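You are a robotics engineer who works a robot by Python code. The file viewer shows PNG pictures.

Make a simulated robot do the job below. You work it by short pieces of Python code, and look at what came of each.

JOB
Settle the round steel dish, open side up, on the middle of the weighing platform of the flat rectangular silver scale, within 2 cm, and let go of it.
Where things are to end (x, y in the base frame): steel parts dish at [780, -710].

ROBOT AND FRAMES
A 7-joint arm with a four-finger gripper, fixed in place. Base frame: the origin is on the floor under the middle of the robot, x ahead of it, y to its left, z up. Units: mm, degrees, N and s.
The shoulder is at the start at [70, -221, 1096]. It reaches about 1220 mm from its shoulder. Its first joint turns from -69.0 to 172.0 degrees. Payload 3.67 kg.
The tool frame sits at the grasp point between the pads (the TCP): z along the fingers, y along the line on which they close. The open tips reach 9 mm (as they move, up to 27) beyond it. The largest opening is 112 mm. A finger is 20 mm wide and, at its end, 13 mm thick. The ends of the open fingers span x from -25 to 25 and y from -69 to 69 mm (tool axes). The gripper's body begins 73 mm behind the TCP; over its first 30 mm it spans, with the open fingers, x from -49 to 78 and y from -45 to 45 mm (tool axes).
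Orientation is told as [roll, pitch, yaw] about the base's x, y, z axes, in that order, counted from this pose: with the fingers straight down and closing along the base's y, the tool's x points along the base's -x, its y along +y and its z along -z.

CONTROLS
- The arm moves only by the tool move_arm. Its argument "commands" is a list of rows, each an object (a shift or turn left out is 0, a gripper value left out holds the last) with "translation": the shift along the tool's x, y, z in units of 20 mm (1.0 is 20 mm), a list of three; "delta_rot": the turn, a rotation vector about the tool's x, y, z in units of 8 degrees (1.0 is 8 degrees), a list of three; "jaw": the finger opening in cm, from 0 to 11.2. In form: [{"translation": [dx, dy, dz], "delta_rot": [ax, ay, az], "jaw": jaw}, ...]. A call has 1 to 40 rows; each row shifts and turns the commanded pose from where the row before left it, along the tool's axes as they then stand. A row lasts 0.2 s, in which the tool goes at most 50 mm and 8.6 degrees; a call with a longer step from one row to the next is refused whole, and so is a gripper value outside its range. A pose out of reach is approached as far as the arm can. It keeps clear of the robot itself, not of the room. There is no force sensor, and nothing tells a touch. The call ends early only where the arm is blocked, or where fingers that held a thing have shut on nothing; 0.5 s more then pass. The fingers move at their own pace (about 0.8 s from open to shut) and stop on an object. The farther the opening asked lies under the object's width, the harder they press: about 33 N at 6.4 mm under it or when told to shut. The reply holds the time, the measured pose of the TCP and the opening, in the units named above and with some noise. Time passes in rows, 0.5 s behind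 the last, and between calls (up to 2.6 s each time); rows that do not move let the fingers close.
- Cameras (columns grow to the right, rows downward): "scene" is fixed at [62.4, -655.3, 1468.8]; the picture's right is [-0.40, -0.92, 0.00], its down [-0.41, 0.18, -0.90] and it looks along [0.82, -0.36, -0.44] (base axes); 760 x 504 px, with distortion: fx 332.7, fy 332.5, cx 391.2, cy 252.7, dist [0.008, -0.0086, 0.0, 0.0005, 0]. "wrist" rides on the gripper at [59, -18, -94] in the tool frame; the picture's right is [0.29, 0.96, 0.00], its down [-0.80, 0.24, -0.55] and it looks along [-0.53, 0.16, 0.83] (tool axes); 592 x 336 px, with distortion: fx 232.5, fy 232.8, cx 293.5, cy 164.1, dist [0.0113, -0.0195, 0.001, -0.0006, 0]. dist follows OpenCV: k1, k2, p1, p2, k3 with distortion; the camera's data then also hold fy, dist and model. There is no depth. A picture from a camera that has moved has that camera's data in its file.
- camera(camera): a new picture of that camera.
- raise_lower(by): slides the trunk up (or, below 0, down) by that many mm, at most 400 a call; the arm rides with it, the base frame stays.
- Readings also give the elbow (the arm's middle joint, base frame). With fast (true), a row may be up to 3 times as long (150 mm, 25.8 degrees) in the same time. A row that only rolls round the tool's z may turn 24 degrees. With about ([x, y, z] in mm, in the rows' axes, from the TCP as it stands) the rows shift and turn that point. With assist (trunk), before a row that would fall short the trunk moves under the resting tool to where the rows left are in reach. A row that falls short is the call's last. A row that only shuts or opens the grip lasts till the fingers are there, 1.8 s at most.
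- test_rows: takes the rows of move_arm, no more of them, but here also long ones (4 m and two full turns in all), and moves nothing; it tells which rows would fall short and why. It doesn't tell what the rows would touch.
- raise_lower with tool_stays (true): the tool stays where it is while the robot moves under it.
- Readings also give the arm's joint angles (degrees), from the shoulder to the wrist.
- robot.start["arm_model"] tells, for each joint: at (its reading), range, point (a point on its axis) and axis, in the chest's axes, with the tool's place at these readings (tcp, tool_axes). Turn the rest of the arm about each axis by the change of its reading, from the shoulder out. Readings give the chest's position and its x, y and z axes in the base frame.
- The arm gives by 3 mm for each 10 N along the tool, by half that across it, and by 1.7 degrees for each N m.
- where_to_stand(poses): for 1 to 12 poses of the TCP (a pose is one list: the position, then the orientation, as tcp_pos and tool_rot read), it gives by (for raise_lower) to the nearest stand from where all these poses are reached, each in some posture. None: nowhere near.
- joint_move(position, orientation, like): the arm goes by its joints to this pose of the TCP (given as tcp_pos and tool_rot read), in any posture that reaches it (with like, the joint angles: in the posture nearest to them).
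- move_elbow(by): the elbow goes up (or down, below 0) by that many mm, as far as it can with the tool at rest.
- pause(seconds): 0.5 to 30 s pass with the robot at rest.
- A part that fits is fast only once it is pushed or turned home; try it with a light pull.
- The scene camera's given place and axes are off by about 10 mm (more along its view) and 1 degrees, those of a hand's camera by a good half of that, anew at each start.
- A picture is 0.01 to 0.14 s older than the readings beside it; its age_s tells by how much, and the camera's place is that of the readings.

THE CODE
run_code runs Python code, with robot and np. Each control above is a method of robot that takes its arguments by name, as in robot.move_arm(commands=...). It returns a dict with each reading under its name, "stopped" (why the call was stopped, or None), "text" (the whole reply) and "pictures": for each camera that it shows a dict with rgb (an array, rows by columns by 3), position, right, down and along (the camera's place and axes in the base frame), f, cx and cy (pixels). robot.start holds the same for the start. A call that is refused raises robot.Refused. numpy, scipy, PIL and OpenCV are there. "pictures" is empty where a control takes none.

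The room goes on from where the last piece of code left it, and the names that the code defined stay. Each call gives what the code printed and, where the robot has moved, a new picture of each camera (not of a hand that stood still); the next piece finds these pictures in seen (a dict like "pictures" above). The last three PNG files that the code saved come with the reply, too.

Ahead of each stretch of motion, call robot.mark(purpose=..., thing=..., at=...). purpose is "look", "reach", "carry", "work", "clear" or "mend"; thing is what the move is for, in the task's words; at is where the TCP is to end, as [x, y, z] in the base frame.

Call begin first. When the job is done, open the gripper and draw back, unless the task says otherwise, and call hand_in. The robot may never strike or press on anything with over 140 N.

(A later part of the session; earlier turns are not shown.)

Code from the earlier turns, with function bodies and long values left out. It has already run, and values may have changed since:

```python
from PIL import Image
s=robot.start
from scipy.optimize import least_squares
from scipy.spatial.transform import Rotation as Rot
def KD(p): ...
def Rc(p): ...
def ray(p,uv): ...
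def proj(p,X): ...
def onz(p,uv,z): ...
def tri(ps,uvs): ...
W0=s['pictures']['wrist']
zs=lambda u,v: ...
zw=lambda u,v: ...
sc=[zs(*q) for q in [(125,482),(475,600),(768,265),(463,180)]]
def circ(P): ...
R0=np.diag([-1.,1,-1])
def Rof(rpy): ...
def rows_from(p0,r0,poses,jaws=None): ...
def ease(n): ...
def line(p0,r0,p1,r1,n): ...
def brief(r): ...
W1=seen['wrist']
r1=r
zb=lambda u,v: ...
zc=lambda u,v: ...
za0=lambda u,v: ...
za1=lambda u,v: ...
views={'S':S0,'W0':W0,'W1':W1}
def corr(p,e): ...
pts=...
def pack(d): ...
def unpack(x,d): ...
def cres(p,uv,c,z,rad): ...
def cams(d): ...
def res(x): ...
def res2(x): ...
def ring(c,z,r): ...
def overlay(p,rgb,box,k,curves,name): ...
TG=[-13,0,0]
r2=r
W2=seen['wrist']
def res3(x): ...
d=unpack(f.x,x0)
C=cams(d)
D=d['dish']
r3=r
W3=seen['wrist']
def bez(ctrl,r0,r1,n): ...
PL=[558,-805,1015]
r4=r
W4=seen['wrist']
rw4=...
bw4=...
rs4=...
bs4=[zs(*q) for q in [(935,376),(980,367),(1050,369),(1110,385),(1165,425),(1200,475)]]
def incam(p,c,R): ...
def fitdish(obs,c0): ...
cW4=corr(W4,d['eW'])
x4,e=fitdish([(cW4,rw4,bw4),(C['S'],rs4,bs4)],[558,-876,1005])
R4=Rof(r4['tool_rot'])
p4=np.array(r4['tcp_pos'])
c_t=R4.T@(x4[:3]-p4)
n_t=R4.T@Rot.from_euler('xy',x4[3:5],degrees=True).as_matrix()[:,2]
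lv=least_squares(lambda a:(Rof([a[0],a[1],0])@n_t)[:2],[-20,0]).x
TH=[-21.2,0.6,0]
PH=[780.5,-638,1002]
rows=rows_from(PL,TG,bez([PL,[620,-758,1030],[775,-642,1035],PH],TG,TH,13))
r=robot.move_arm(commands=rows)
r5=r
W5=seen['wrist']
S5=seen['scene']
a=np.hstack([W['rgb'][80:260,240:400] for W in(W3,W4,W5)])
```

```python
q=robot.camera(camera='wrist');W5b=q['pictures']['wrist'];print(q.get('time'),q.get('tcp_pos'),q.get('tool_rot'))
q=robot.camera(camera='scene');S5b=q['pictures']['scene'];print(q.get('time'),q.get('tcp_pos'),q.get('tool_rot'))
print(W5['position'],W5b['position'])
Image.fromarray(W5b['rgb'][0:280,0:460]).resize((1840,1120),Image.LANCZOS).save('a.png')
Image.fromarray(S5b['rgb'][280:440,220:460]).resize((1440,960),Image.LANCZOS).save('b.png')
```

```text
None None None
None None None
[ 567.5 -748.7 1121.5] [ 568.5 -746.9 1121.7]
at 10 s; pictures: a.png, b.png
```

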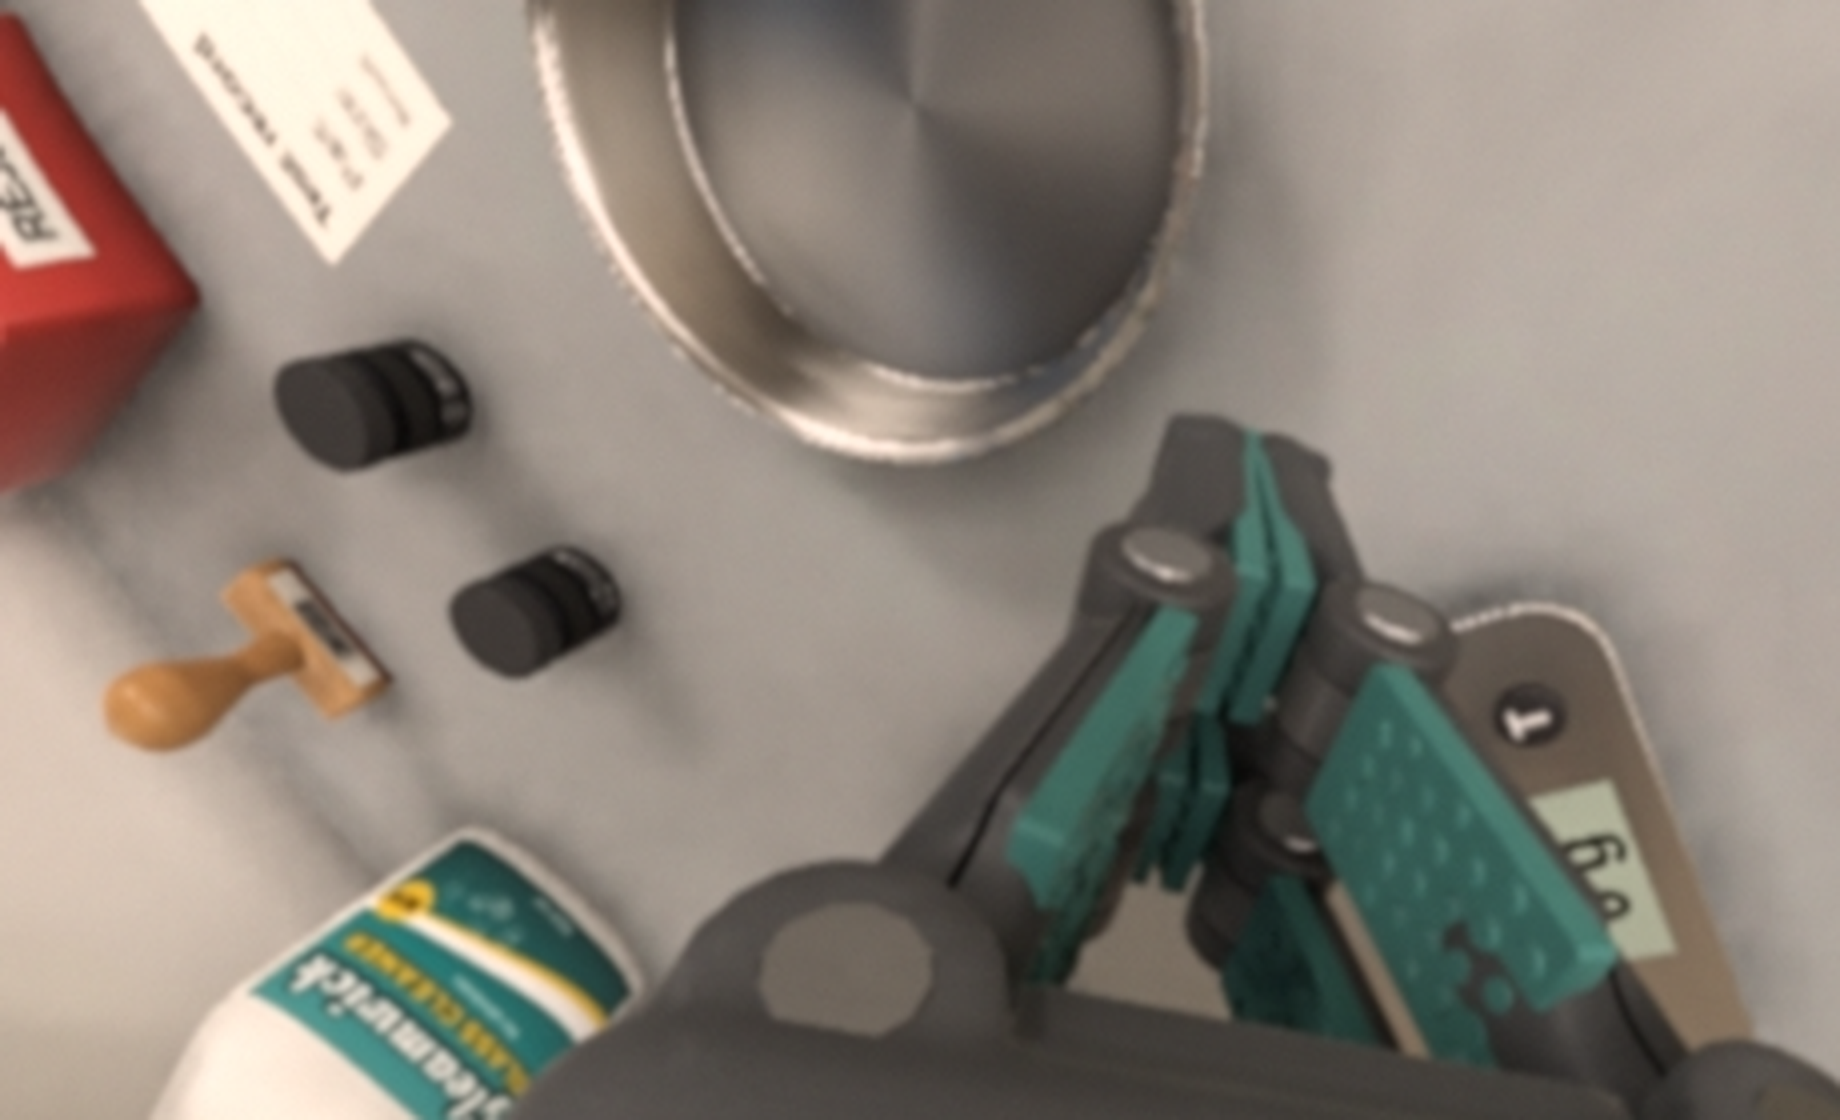

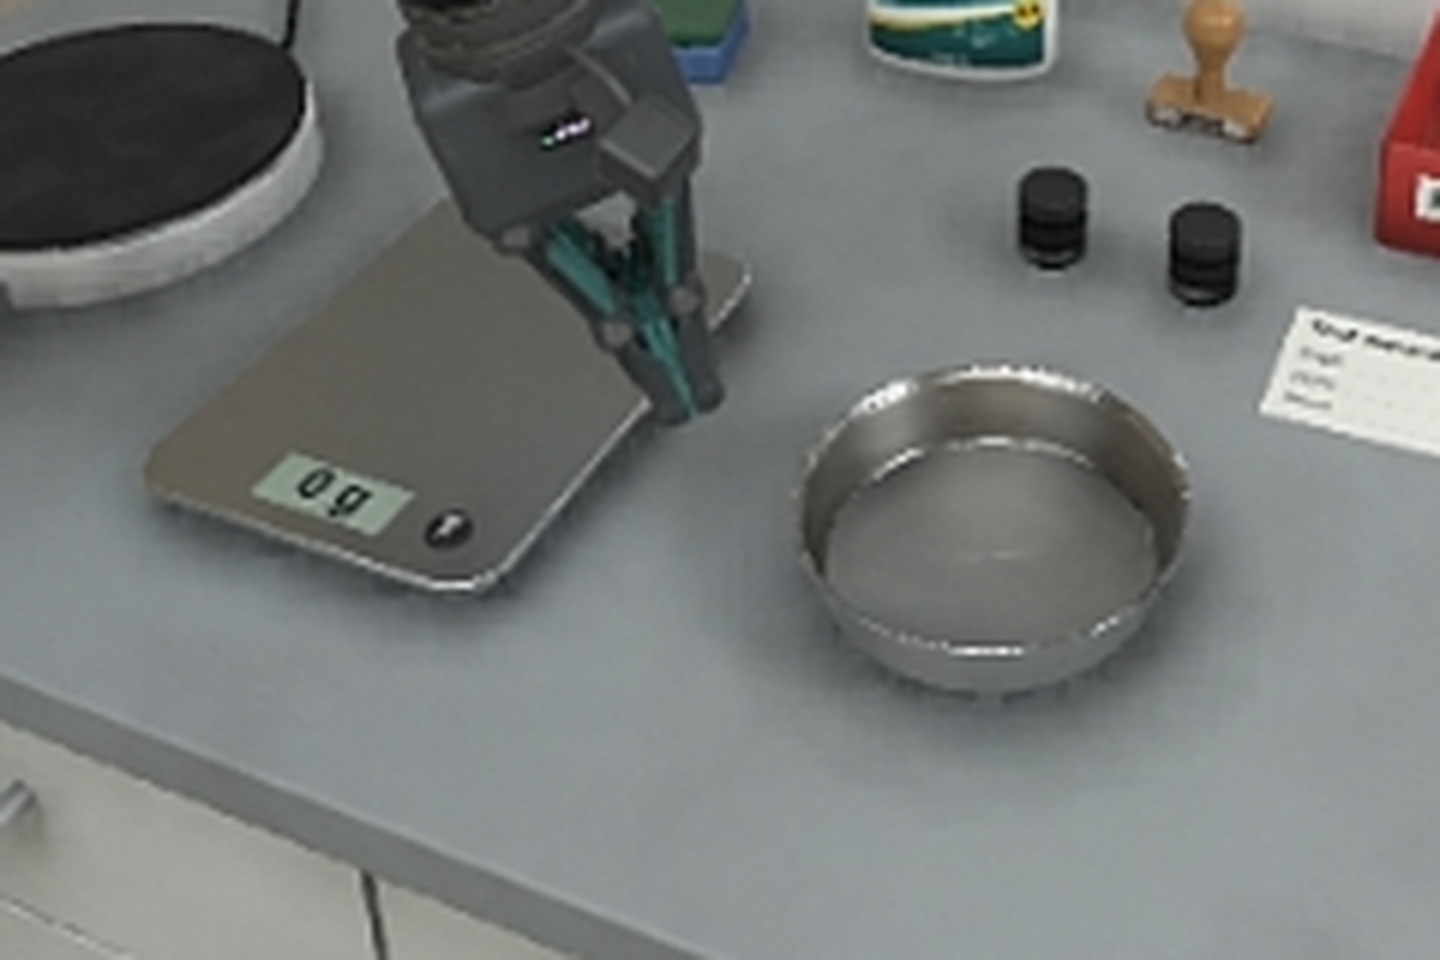

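```python
views['W5']=W5b;views['W4']=W4
for k,uv in dict(pnl=(454,124),pfl=(332,267),l1=(494,633),l2=(320,421),knob=(155,707),but=(1530,714),dnr=(1610,779),dfr=(1529,797),dnl=(1675,953)).items():pts[k]['W5']=zw(*uv)
for k,uv in dict(pfl=(424,535),pfr=(117,172),l1=(597,872),l2=(434,694),knob=(247,938)).items():pts[k]['W4']=zw(*uv)
rw5=[zw(*q) for q in [(526,10),(539,100),(572,195),(625,285),(695,367),(775,428),(850,459),(920,466),(1000,447),(1075,400),(1140,327),(1183,245),(1204,160),(1210,80),(1204,10)]]
bw5=[zw(*q) for q in [(669,10),(676,100),(705,195),(755,280),(820,345),(890,378),(960,386),(1030,370),(1090,335)]]
rs5=[zs(*q) for q in [(794,510),(808,455),(850,407),(915,375),(990,364),(1065,374),(1130,405),(1175,452),(1192,510),(1178,565),(1135,614),(1070,643),(990,653),(915,642),(850,610),(808,565)]]
x0=dict(d);x0['nW5']=np.zeros(6);x0['nW4']=np.zeros(6);x0['c2']=np.array([590.,-872])
def res4(x):
    d=unpack(x,x0);C=cams(d);D=d['dish'];c=d['c2']
    return np.concatenate([res3(x),cres(C['W5'],rw5,c,D[2],D[3])/.8,cres(C['W5'],bw5,c,D[4],D[5])/1.2,cres(C['S'],rs5,c,D[2],D[3])/.8,proj(C['W5'],[*c,d['zf'][0]])[0]-zw(917,106)])
f=least_squares(res4,pack(x0),loss='soft_l1');d=unpack(f.x,x0);sd=unpack(np.sqrt(np.diag(np.linalg.inv(f.jac.T@f.jac))),x0)
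for k in('eS','eW','dish','c2','zb','zf','zsc','but','nW0','nW1','nW2','nW4','nW5'):print(k,d[k],sd[k])
print(np.std(f.fun),np.abs(f.fun).max())
C=cams(d);D=d['dish']
P=onz(C['S'],sc,d['zsc'][0]);print(P,P.mean(0),np.linalg.norm(P-np.roll(P,1,0),axis=1))
```

```text
eS [ -1.8  -2.2 -14.8  -1.5  -0.1   0.7] [2.2 2.  2.  0.2 0.2 0.2]
eW [ -4.2  -2.1 -14.6  -0.4   0.2  -0.1] [0.7 0.8 1.4 0.2 0.2 0.2]
dish [ 537.5 -890.9  939.1   74.7  909.9   63.5] [1.  0.7 1.7 0.3 2.  0.6]
c2 [ 585.9 -867.4] [1.2 0.8]
zb [896.4] [2.3]
zf [908.7] [2.1]
zsc [918.3] [2.4]
but [ 668.7 -679.   918.4] [1.7 0.9 2.4]
nW0 [-1.1 -0.1 -0.3  0.   0.2  0. ] [0.7 0.6 0.7 0.1 0.1 0.1]
nW1 [ 0.3  1.3 -0.7  0.   0.  -0. ] [0.6 0.7 0.7 0.1 0.1 0.1]
nW2 [ 0.6 -0.4  0.9  0.  -0.1  0.1] [0.6 0.6 0.8 0.1 0.1 0.1]
nW4 [-0.1 -0.1 -0.2 -0.1  0.  -0.1] [0.6 0.6 0.7 0.1 0.1 0.1]
nW5 [-0.1 -0.2  0.5 -0.  -0.1  0. ] [0.6 0.6 0.7 0.1 0.1 0.1]
0.5936528417425166 2.4368208992993554
[[ 743.1 -565.9  918.3]
 [ 629.7 -682.   918.3]
 [ 781.3 -836.8  918.3]
 [ 902.3 -719.2  918.3]] [ 764.1 -701.   918.3] [221.  162.3 216.7 168.6]
at 10 s; pictures: none, as the robot has not moved
```

```python
prs=[(W0,s),(W1,r1),(W2,r2),(W3,r3),(W4,r4),(W5,r5)]
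offs=np.array([Rof(q['tool_rot']).T@(W['position']-np.array(q['tcp_pos'])) for W,q in prs]);print(offs)
off=offs.mean(0);Rct=Rot.from_matrix([Rc(W)@Rof(q['tool_rot']) for W,q in prs]).mean().as_matrix()
def tcp_from(W):
    R=Rc(W).T@Rct;return W['position']-R@off,Rot.from_matrix(R@R0).as_euler('xyz',degrees=True)
pc,rc=tcp_from(W5b);print(pc,rc)
TG2=[-20.5,0.3,0];PG2=np.array([586.2,-798,936.3]);ax=Rof(TG2)[:,2]
robot.mark(purpose='mend',thing='round steel dish',at=PG2.tolist())
n=10
rows=rows_from(pc,rc,bez([pc,PG2-ax*85,PG2-ax*50,PG2],rc,TG2,n),[2.6]+[None]*(n-1))
r=robot.move_arm(commands=rows);brief(r);r6=r
```

```text
[[ 57.7 -15.2 -94.9]
 [ 58.4 -17.3 -95. ]
 [ 59.2 -17.7 -94.7]
 [ 58.2 -16.7 -94. ]
 [ 58.8 -16.1 -93.7]
 [ 60.1 -19.6 -93.3]]
[ 626.6 -755.1 1025.9] [-15.    0.4  -0.3]
{'stopped': None, 'time': 12.2, 'tcp_pos': [586.4, -798.7, 935.7], 'tool_rot': [-20.6, 0.4, -0.2], 'gripper_width': 25.8, 'joint angles': [112.3, 0.4, -73.0, 96.7, -111.8, 51.0, 90.1], 'elbow': [555.1, -259.6, 1282.8]}
at 12 s; pictures: scene, wrist
```

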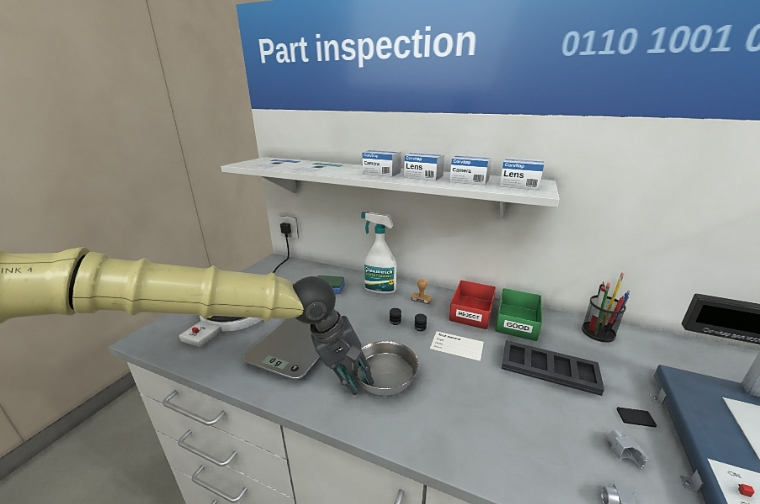

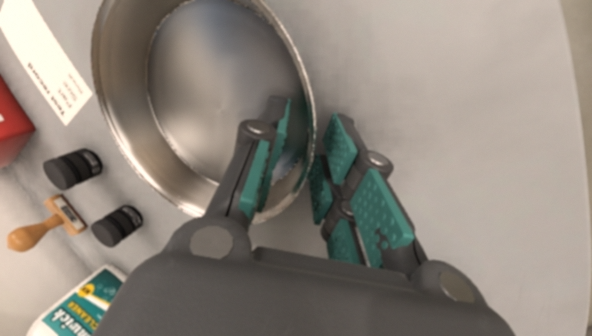

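```python
W6=seen['wrist'];S6=seen['scene']
c2=d['c2'];cv=[(ring(c2,D[2],D[3]),(255,0,0)),(ring(c2,D[4],D[5]),(0,255,0))]
overlay(corr(W6,d['eW']),W6['rgb'],(0,0,400,280),4,cv,'a.png')
r=robot.move_arm(commands=[{'jaw':0}]);brief(r);r7=r
W7=robot.camera(camera='wrist')['pictures']['wrist']
overlay(corr(W7,d['eW']),W7['rgb'],(0,0,400,280),4,cv,'b.png')
```

```text
{'stopped': None, 'time': 13.0, 'tcp_pos': [586.1, -798.5, 936.2], 'tool_rot': [-20.7, 0.4, 0.3], 'gripper_width': 7.7, 'joint angles': [112.5, 0.5, -72.9, 96.7, -111.7, 50.8, 89.5], 'elbow': [555.8, -258.0, 1285.1]}
at 13 s; pictures: scene, wrist, a.png, b.png
```

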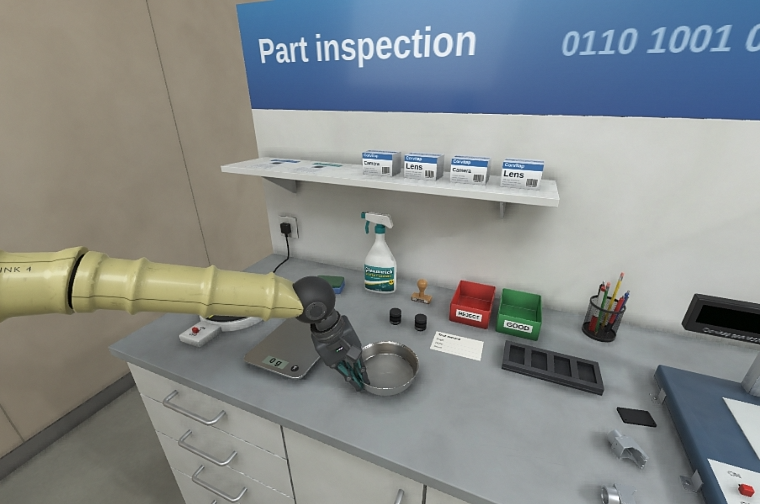

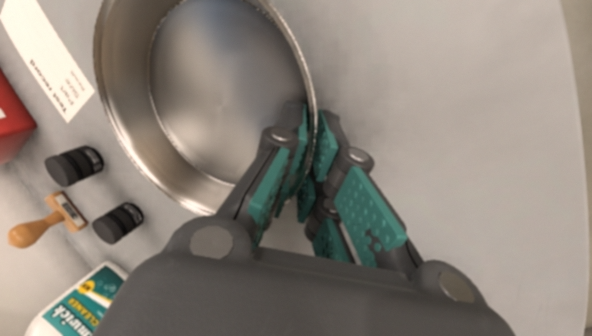

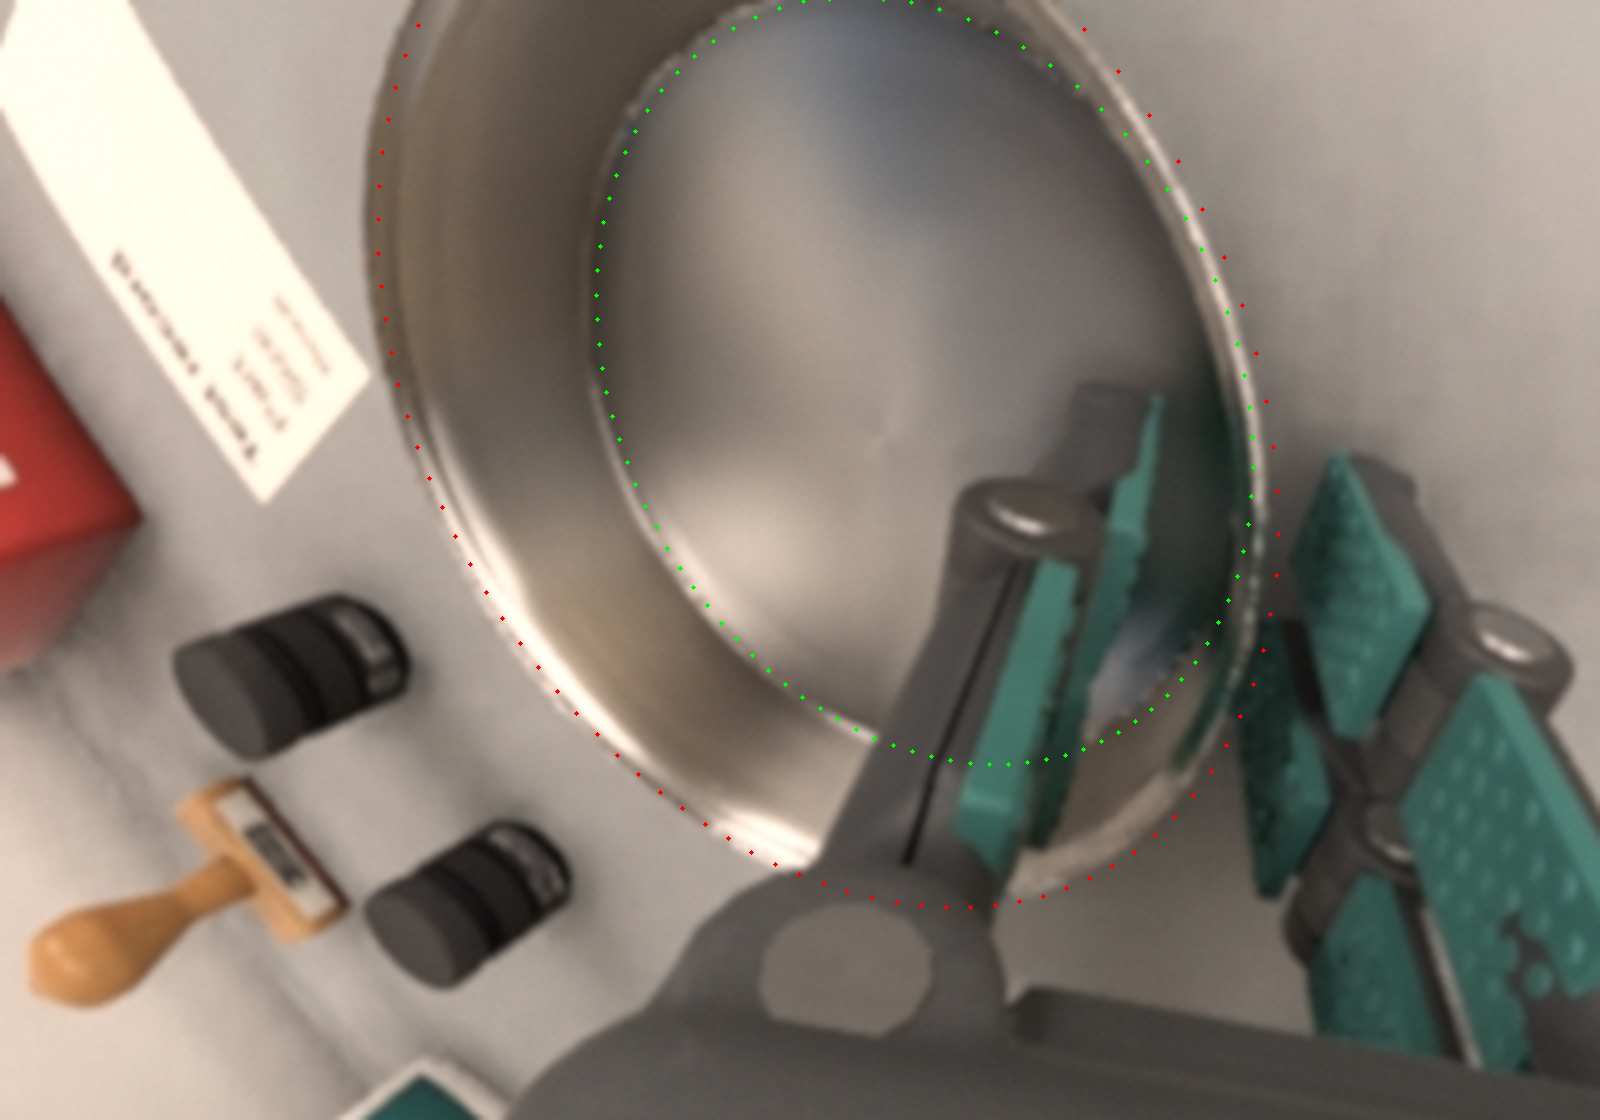

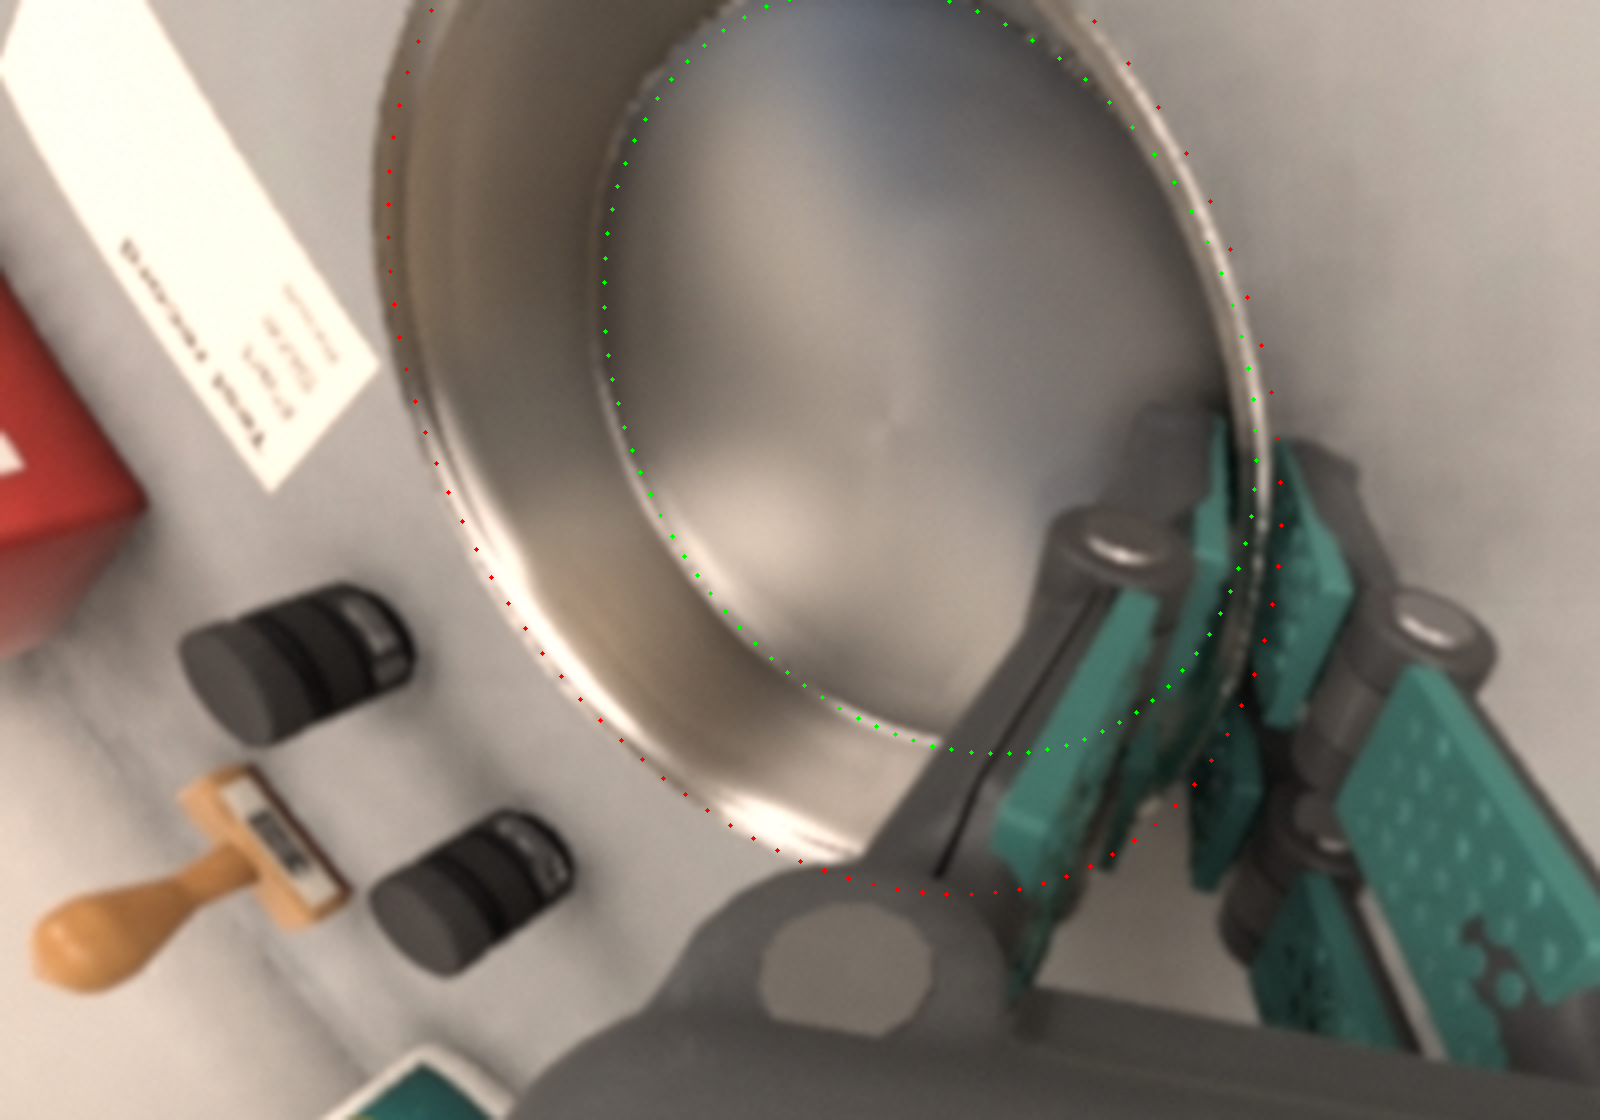

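```python
PL2=PG2+[34,28,42]
robot.mark(purpose='carry',thing='round steel dish',at=PL2.tolist())
r=robot.move_arm(commands=rows_from(PG2,TG2,bez([PG2,PG2+[0,0,34],PL2],TG2,TG2,7)));brief(r);r8=r
W8=robot.camera(camera='wrist')['pictures']['wrist']
overlay(corr(W7,d['eW']),W8['rgb'],(0,0,400,280),4,cv,'a.png')
```

```text
{'stopped': None, 'time': 14.8, 'tcp_pos': [619.6, -770.7, 977.8], 'tool_rot': [-20.8, 0.4, 0.3], 'gripper_width': 7.7, 'joint angles': [112.8, -3.3, -75.4, 95.1, -114.3, 55.1, 94.6], 'elbow': [552.8, -227.6, 1291.6]}
at 15 s; pictures: scene, wrist, a.png
```

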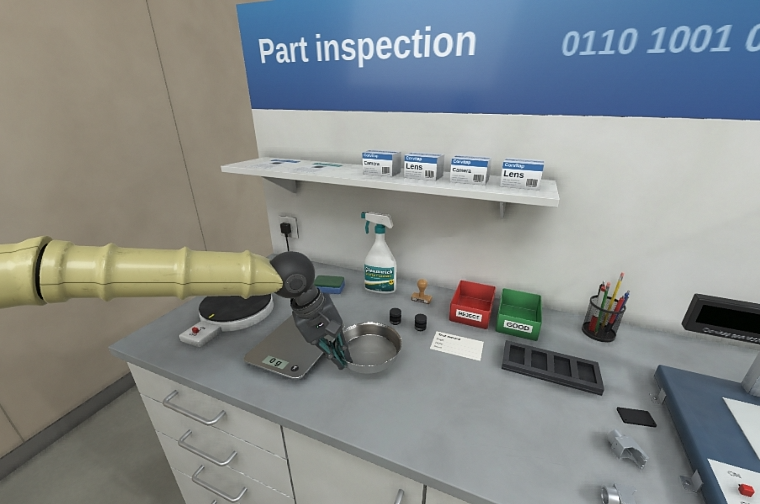

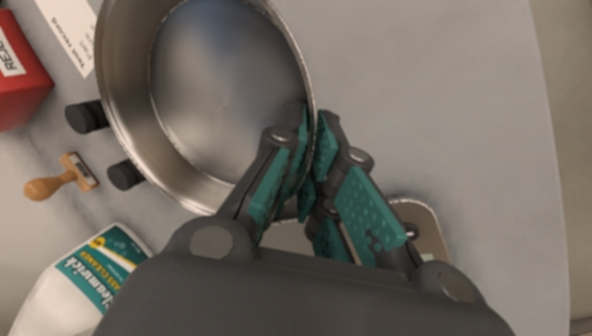

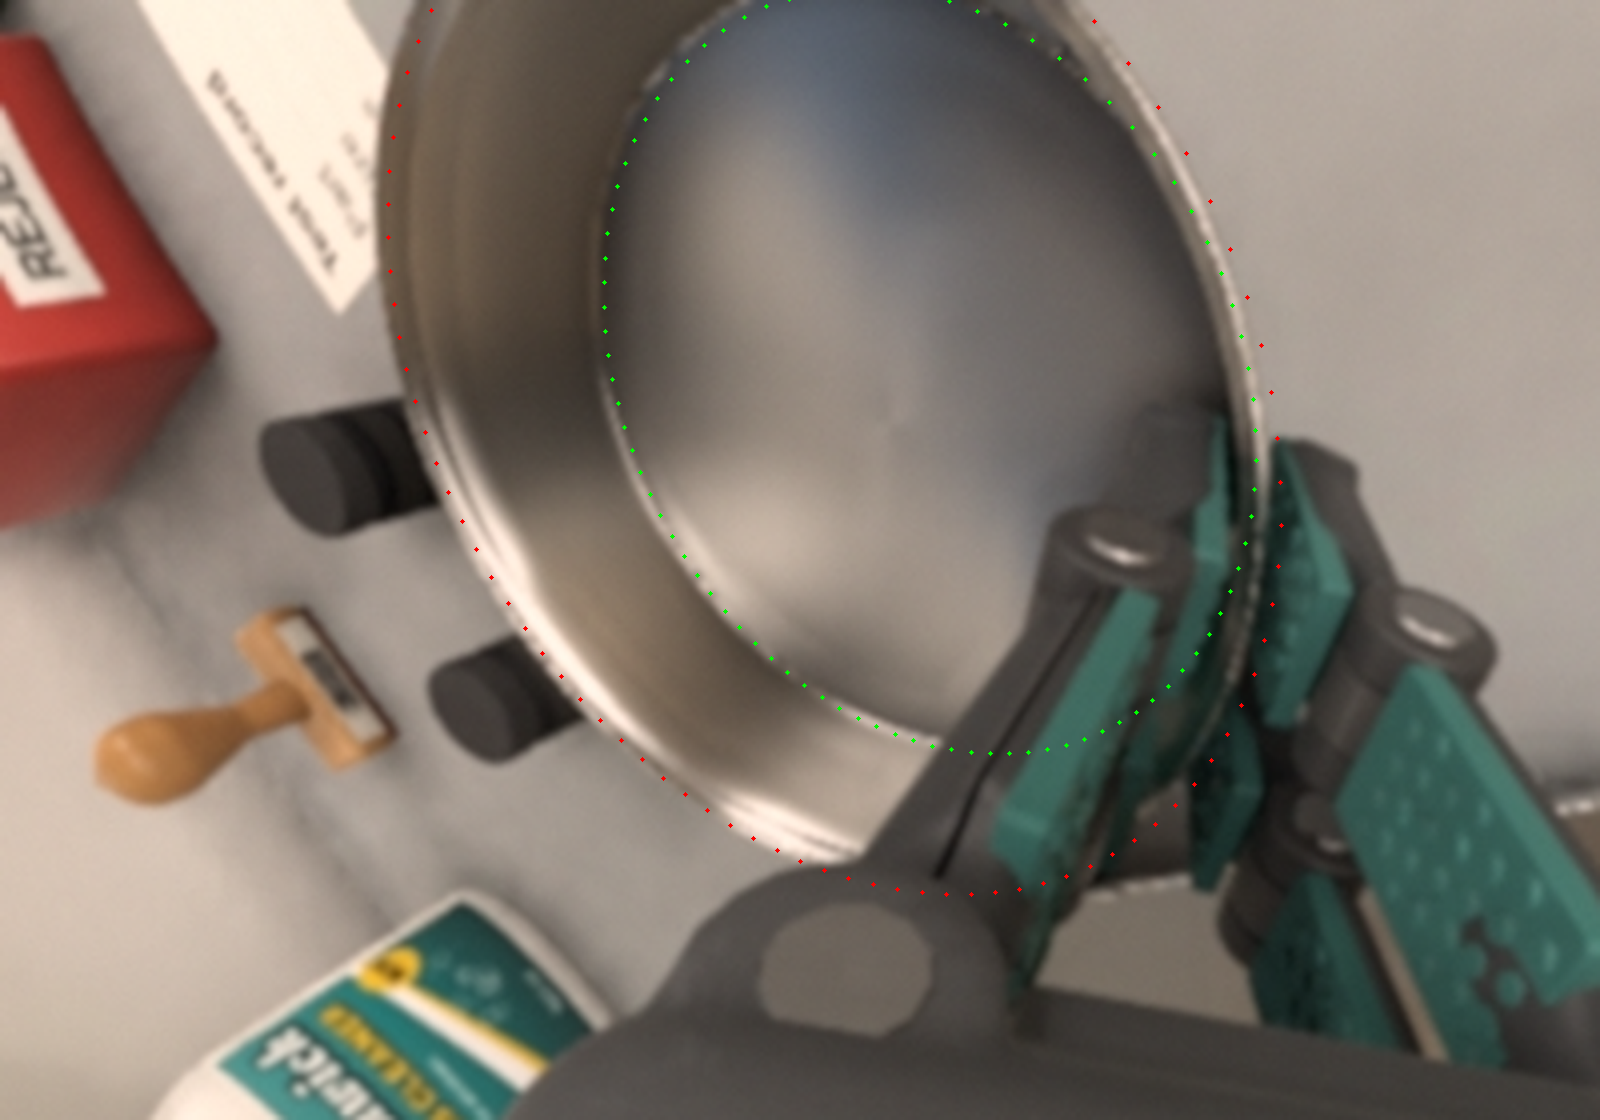

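```python
PH=np.array([780.3,-639,964.5]);TH=[-20.8,0.3,0]
robot.mark(purpose='carry',thing='round steel dish',at=PH.tolist())
r=robot.move_arm(commands=rows_from(PL2,TG2,bez([PL2,PL2+[60,49,2],[772,-646,986],PH],TG2,TH,15)));brief(r);r9=r
W9=robot.camera(camera='wrist')['pictures']['wrist'];S9=robot.camera(camera='scene')['pictures']['scene']
overlay(corr(W7,d['eW']),W9['rgb'],(0,0,592,336),3,cv,'a.png')
Image.fromarray(S9['rgb'][260:400,200:400]).resize((1400,980),Image.LANCZOS).save('b.png')
```

```text
{'stopped': None, 'time': 18.1, 'tcp_pos': [781.1, -639.9, 964.1], 'tool_rot': [-20.8, 0.4, 0.3], 'gripper_width': 7.7, 'joint angles': [106.7, -13.5, -75.1, 84.2, -116.6, 62.3, 115.3], 'elbow': [564.7, -137.4, 1234.7]}
at 18 s; pictures: scene, wrist, a.png, b.png
```

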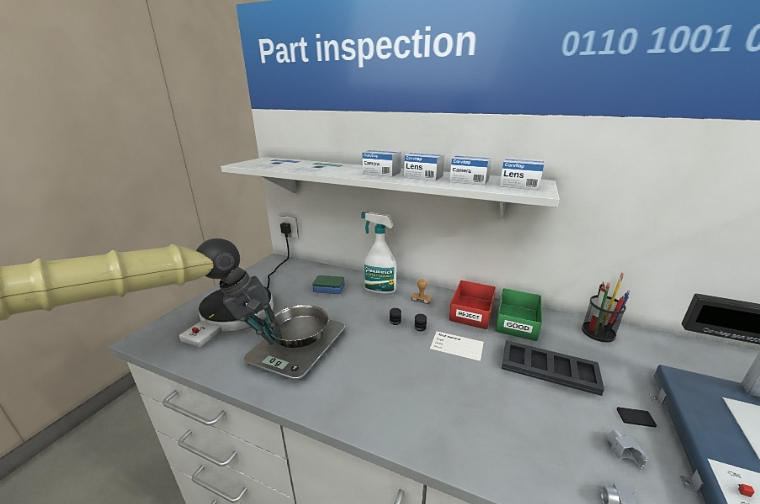

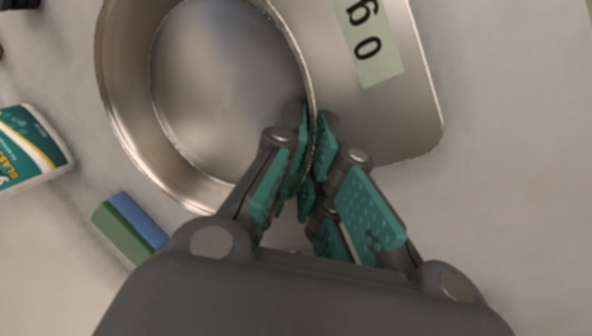

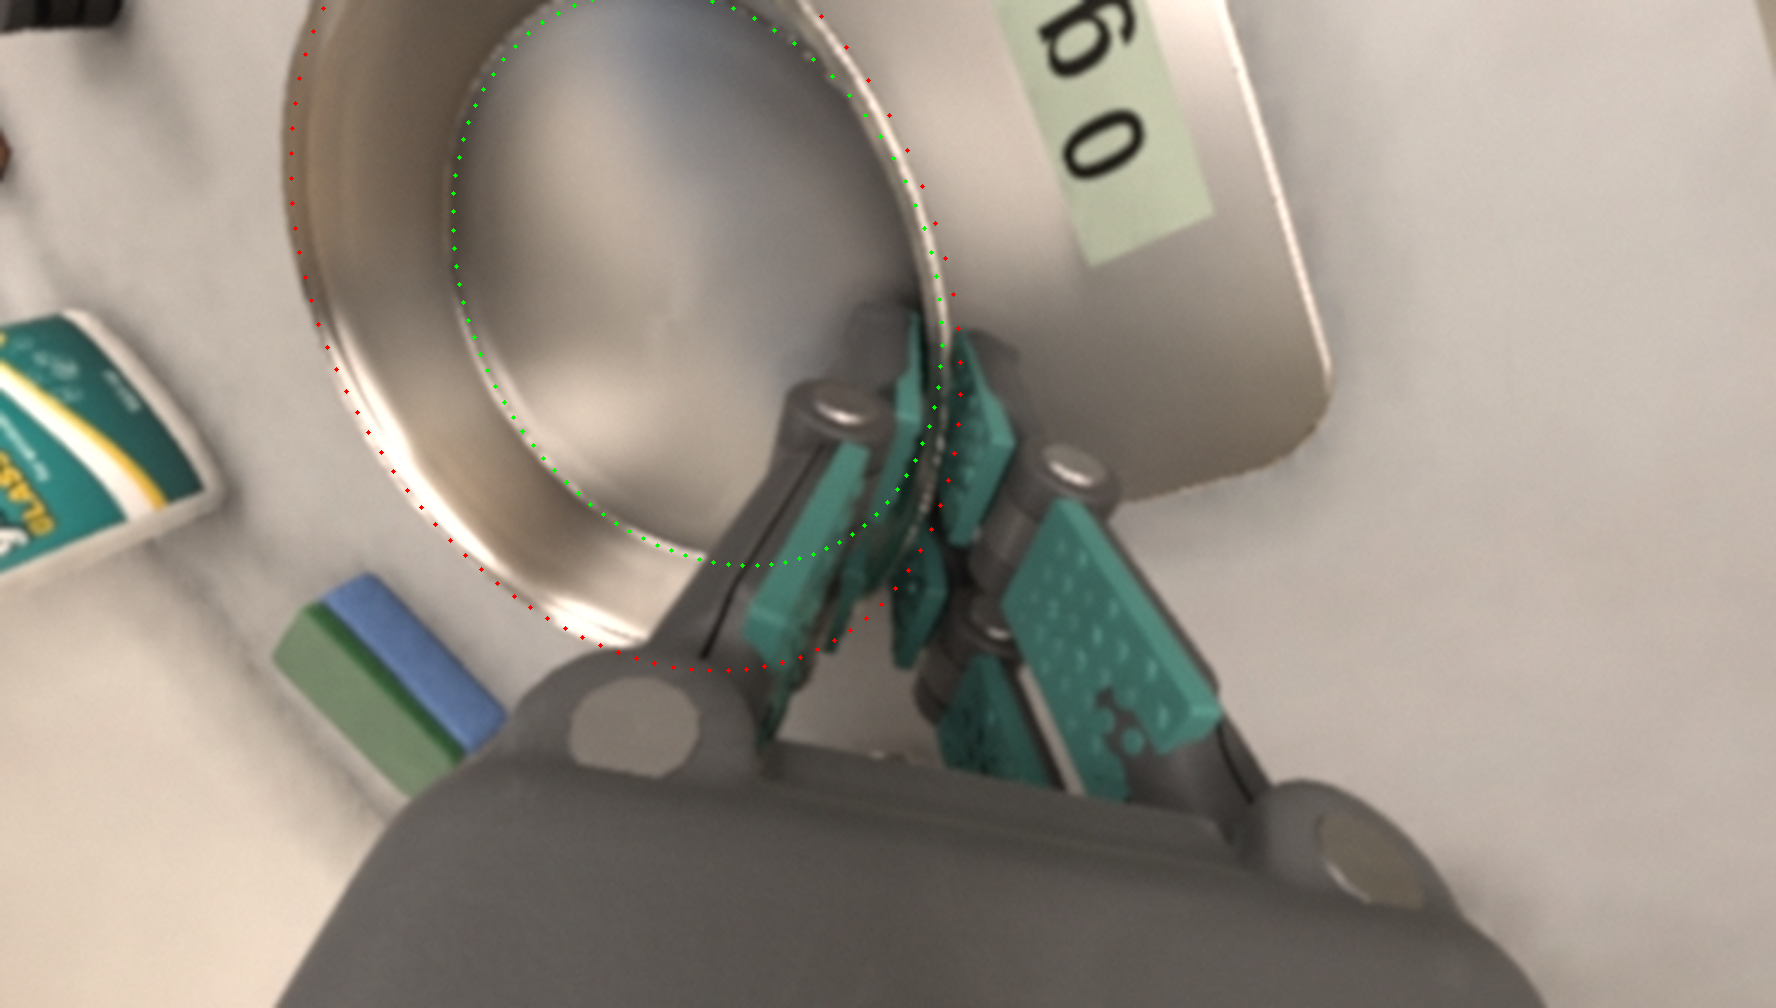

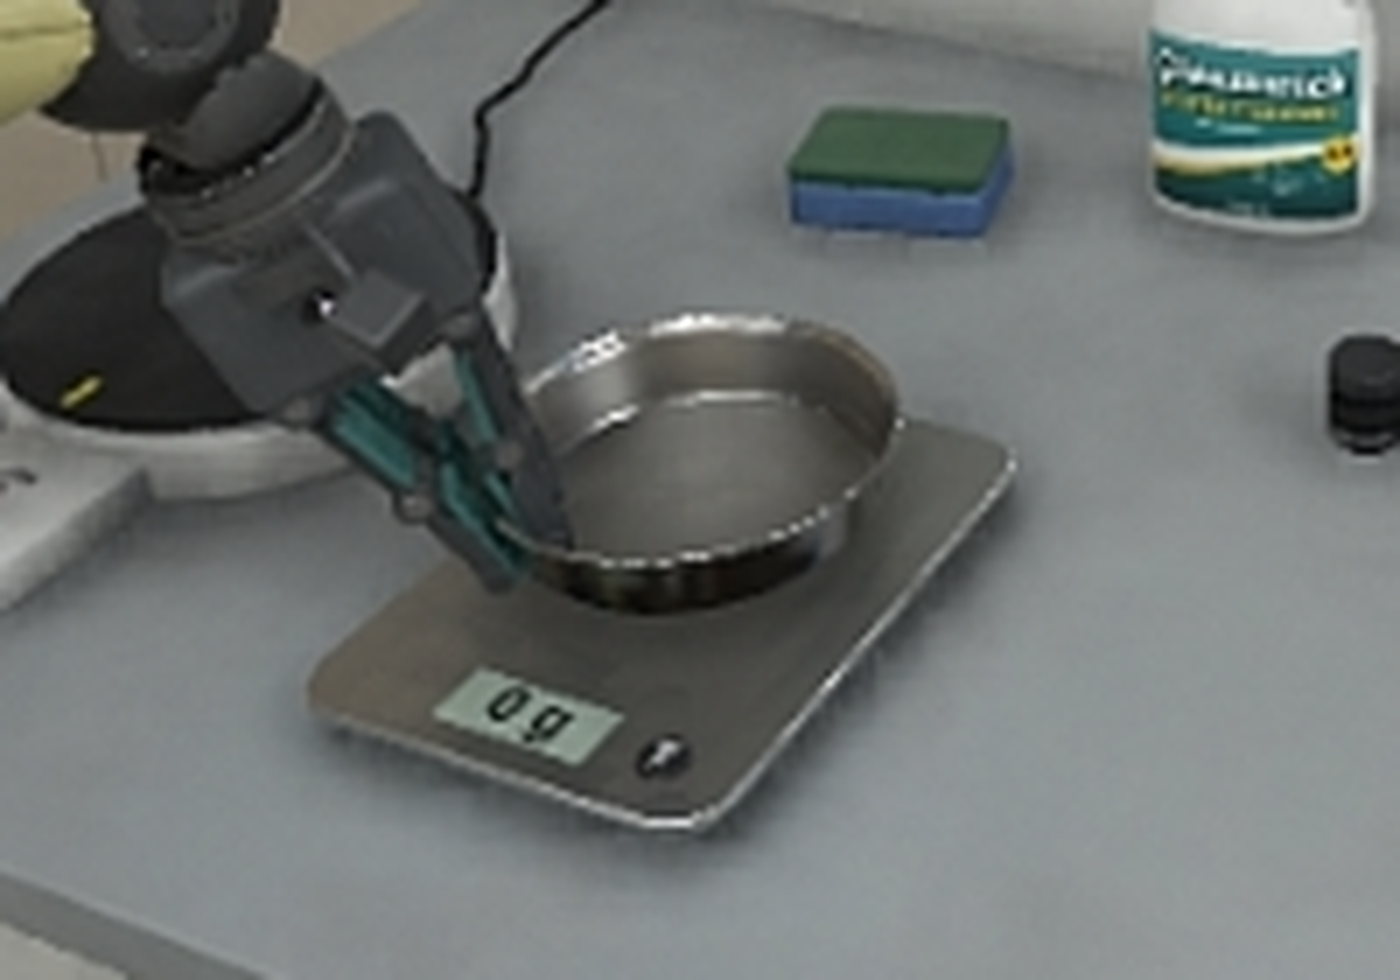

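```python
z3=lambda u,v:(u/3-.5,v/3-.5)
views.update(W9=W9,W7=W7,W8=W8)
pts['dnl']['W9']=z3(1215,213);pts['dfl']['W9']=z3(1091,268)
pts['pnl']['W7']=zw(380,364);pts['pfl']['W7']=zw(271,495);pts['pfl']['W8']=zw(338,315)
pts['knob']['W7']=zw(88,939);pts['knob']['W8']=zw(146,757)
pts['yel']={'S':zc(307,313),'W0':zw(199,961),'W4':zw(490,1093),'W5':zw(405,901),'W8':zw(392,966)}
pts['lab']={'S':zc(152,352),'W0':zw(386,996),'W5':zw(633,989),'W9':z3(204,487)}
x0=dict(d)
for k in('nW9','nW7','nW8'):x0[k]=np.zeros(6)
for k in('yel','lab'):x0[k]=tri([C['S'],C['W5']],[pts[k]['S'],pts[k]['W5']])[0]
f=least_squares(res4,pack(x0),loss='soft_l1');d=unpack(f.x,x0);sd=unpack(np.sqrt(np.diag(np.linalg.inv(f.jac.T@f.jac))),x0)
for k in('eS','eW','dish','c2','zb','zf','zsc','nW9'):print(k,d[k],sd[k])
C=cams(d);D=d['dish']
P=onz(C['S'],sc,d['zsc'][0]);print(P,P.mean(0))
z7=lambda u,v:(200+u/7-.5,260+v/7-.5)
rs9=[z7(*q) for q in [(530,382),(590,343),(660,320),(730,314),(810,325),(875,358),(903,415),(880,472),(820,517),(740,549),(650,565),(570,557),(510,533)]]
rw9=[z3(*q) for q in [(310,10),(287,100),(282,200),(300,300),(342,410),(405,500),(490,582),(570,633),(620,650),(815,10),(875,100),(922,200),(948,300),(950,400)]]
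print(fitdish([(C['W9'],rw9,None),(C['S'],rs9,None)],[780,-710,967]))
```

```text
eS [ -2.1  -0.8 -15.4  -1.7  -0.1   0.5] [1.9 1.9 1.9 0.1 0.1 0.2]
eW [ -3.7  -2.  -14.9  -0.3   0.3  -0.1] [0.6 0.8 1.4 0.2 0.2 0.1]
dish [ 537.2 -890.8  939.8   74.7  910.6   63.5] [0.9 0.7 1.6 0.3 1.8 0.6]
c2 [ 585.8 -867.3] [1.  0.8]
zb [897.4] [2.]
zf [909.4] [1.9]
zsc [919.] [1.9]
nW9 [ 0.2 -0.2 -0.  -0.  -0.  -0. ] [0.6 0.7 0.6 0.1 0.1 0.1]
[[ 744.4 -566.4  919. ]
 [ 630.3 -682.4  919. ]
 [ 782.1 -837.5  919. ]
 [ 903.9 -720.2  919. ]] [ 765.2 -701.6  919. ]
(array([ 779.1, -710. ,  965.4,   -0.7,   -0.7]), np.float64(0.6154224190779891))
at 18 s; pictures: none, as the robot has not moved
```

```python
PD=PH+[0,0,-6.5]
robot.mark(purpose='carry',thing='round steel dish',at=PD.tolist())
r=robot.move_arm(commands=rows_from(PH,TH,line(PH,TH,PD,TH,3)));brief(r)
```

```text
{'stopped': None, 'time': 19.1, 'tcp_pos': [780.4, -638.7, 956.0], 'tool_rot': [-20.8, 0.4, 0.3], 'gripper_width': 7.7, 'joint angles': [106.3, -13.5, -74.9, 84.3, -116.2, 61.9, 115.2], 'elbow': [568.3, -134.8, 1229.1]}
at 19 s; pictures: scene, wrist
```

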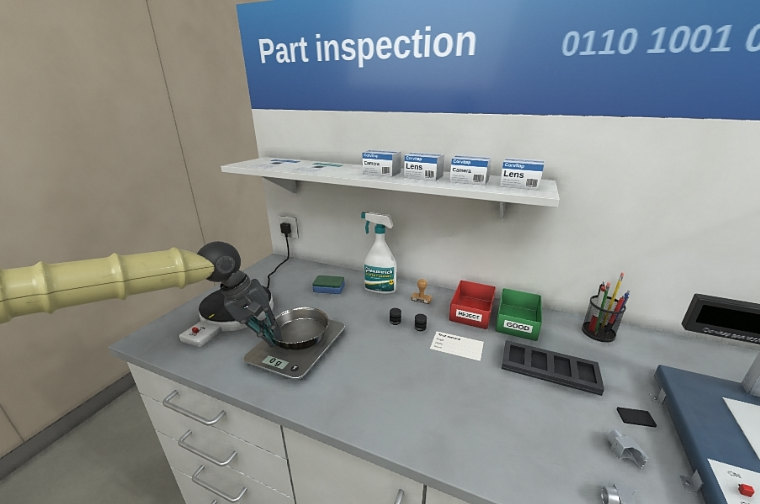

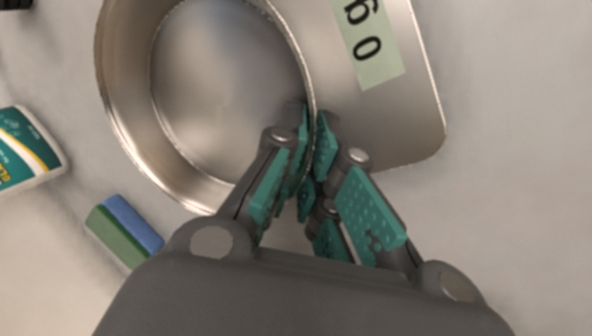

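```python
PD2=PD+[0,0,-3]
robot.mark(purpose='carry',thing='round steel dish',at=PD2.tolist())
r=robot.move_arm(commands=rows_from(PD,TH,line(PD,TH,PD2,TH,2)));brief(r)
Wx=robot.camera(camera='wrist')['pictures']['wrist'];Sx=robot.camera(camera='scene')['pictures']['scene'];print(tcp_from(Wx))
overlay(corr(W7,d['eW']),Wx['rgb'],(0,0,592,336),3,cv,'a.png')
Image.fromarray(Sx['rgb'][260:400,200:400]).resize((1400,980),Image.LANCZOS).save('b.png')
```

```text
{'stopped': None, 'time': 19.6, 'tcp_pos': [779.2, -639.6, 954.5], 'tool_rot': [-20.9, 0.3, 0.3], 'gripper_width': 7.7, 'joint angles': [106.1, -13.5, -74.9, 84.4, -116.1, 61.6, 115.2], 'elbow': [566.8, -134.7, 1227.8]}
(array([ 779. , -640.8,  956.1]), array([-21. ,   0.3,   0.3]))
at 20 s; pictures: scene, wrist, a.png, b.png
```

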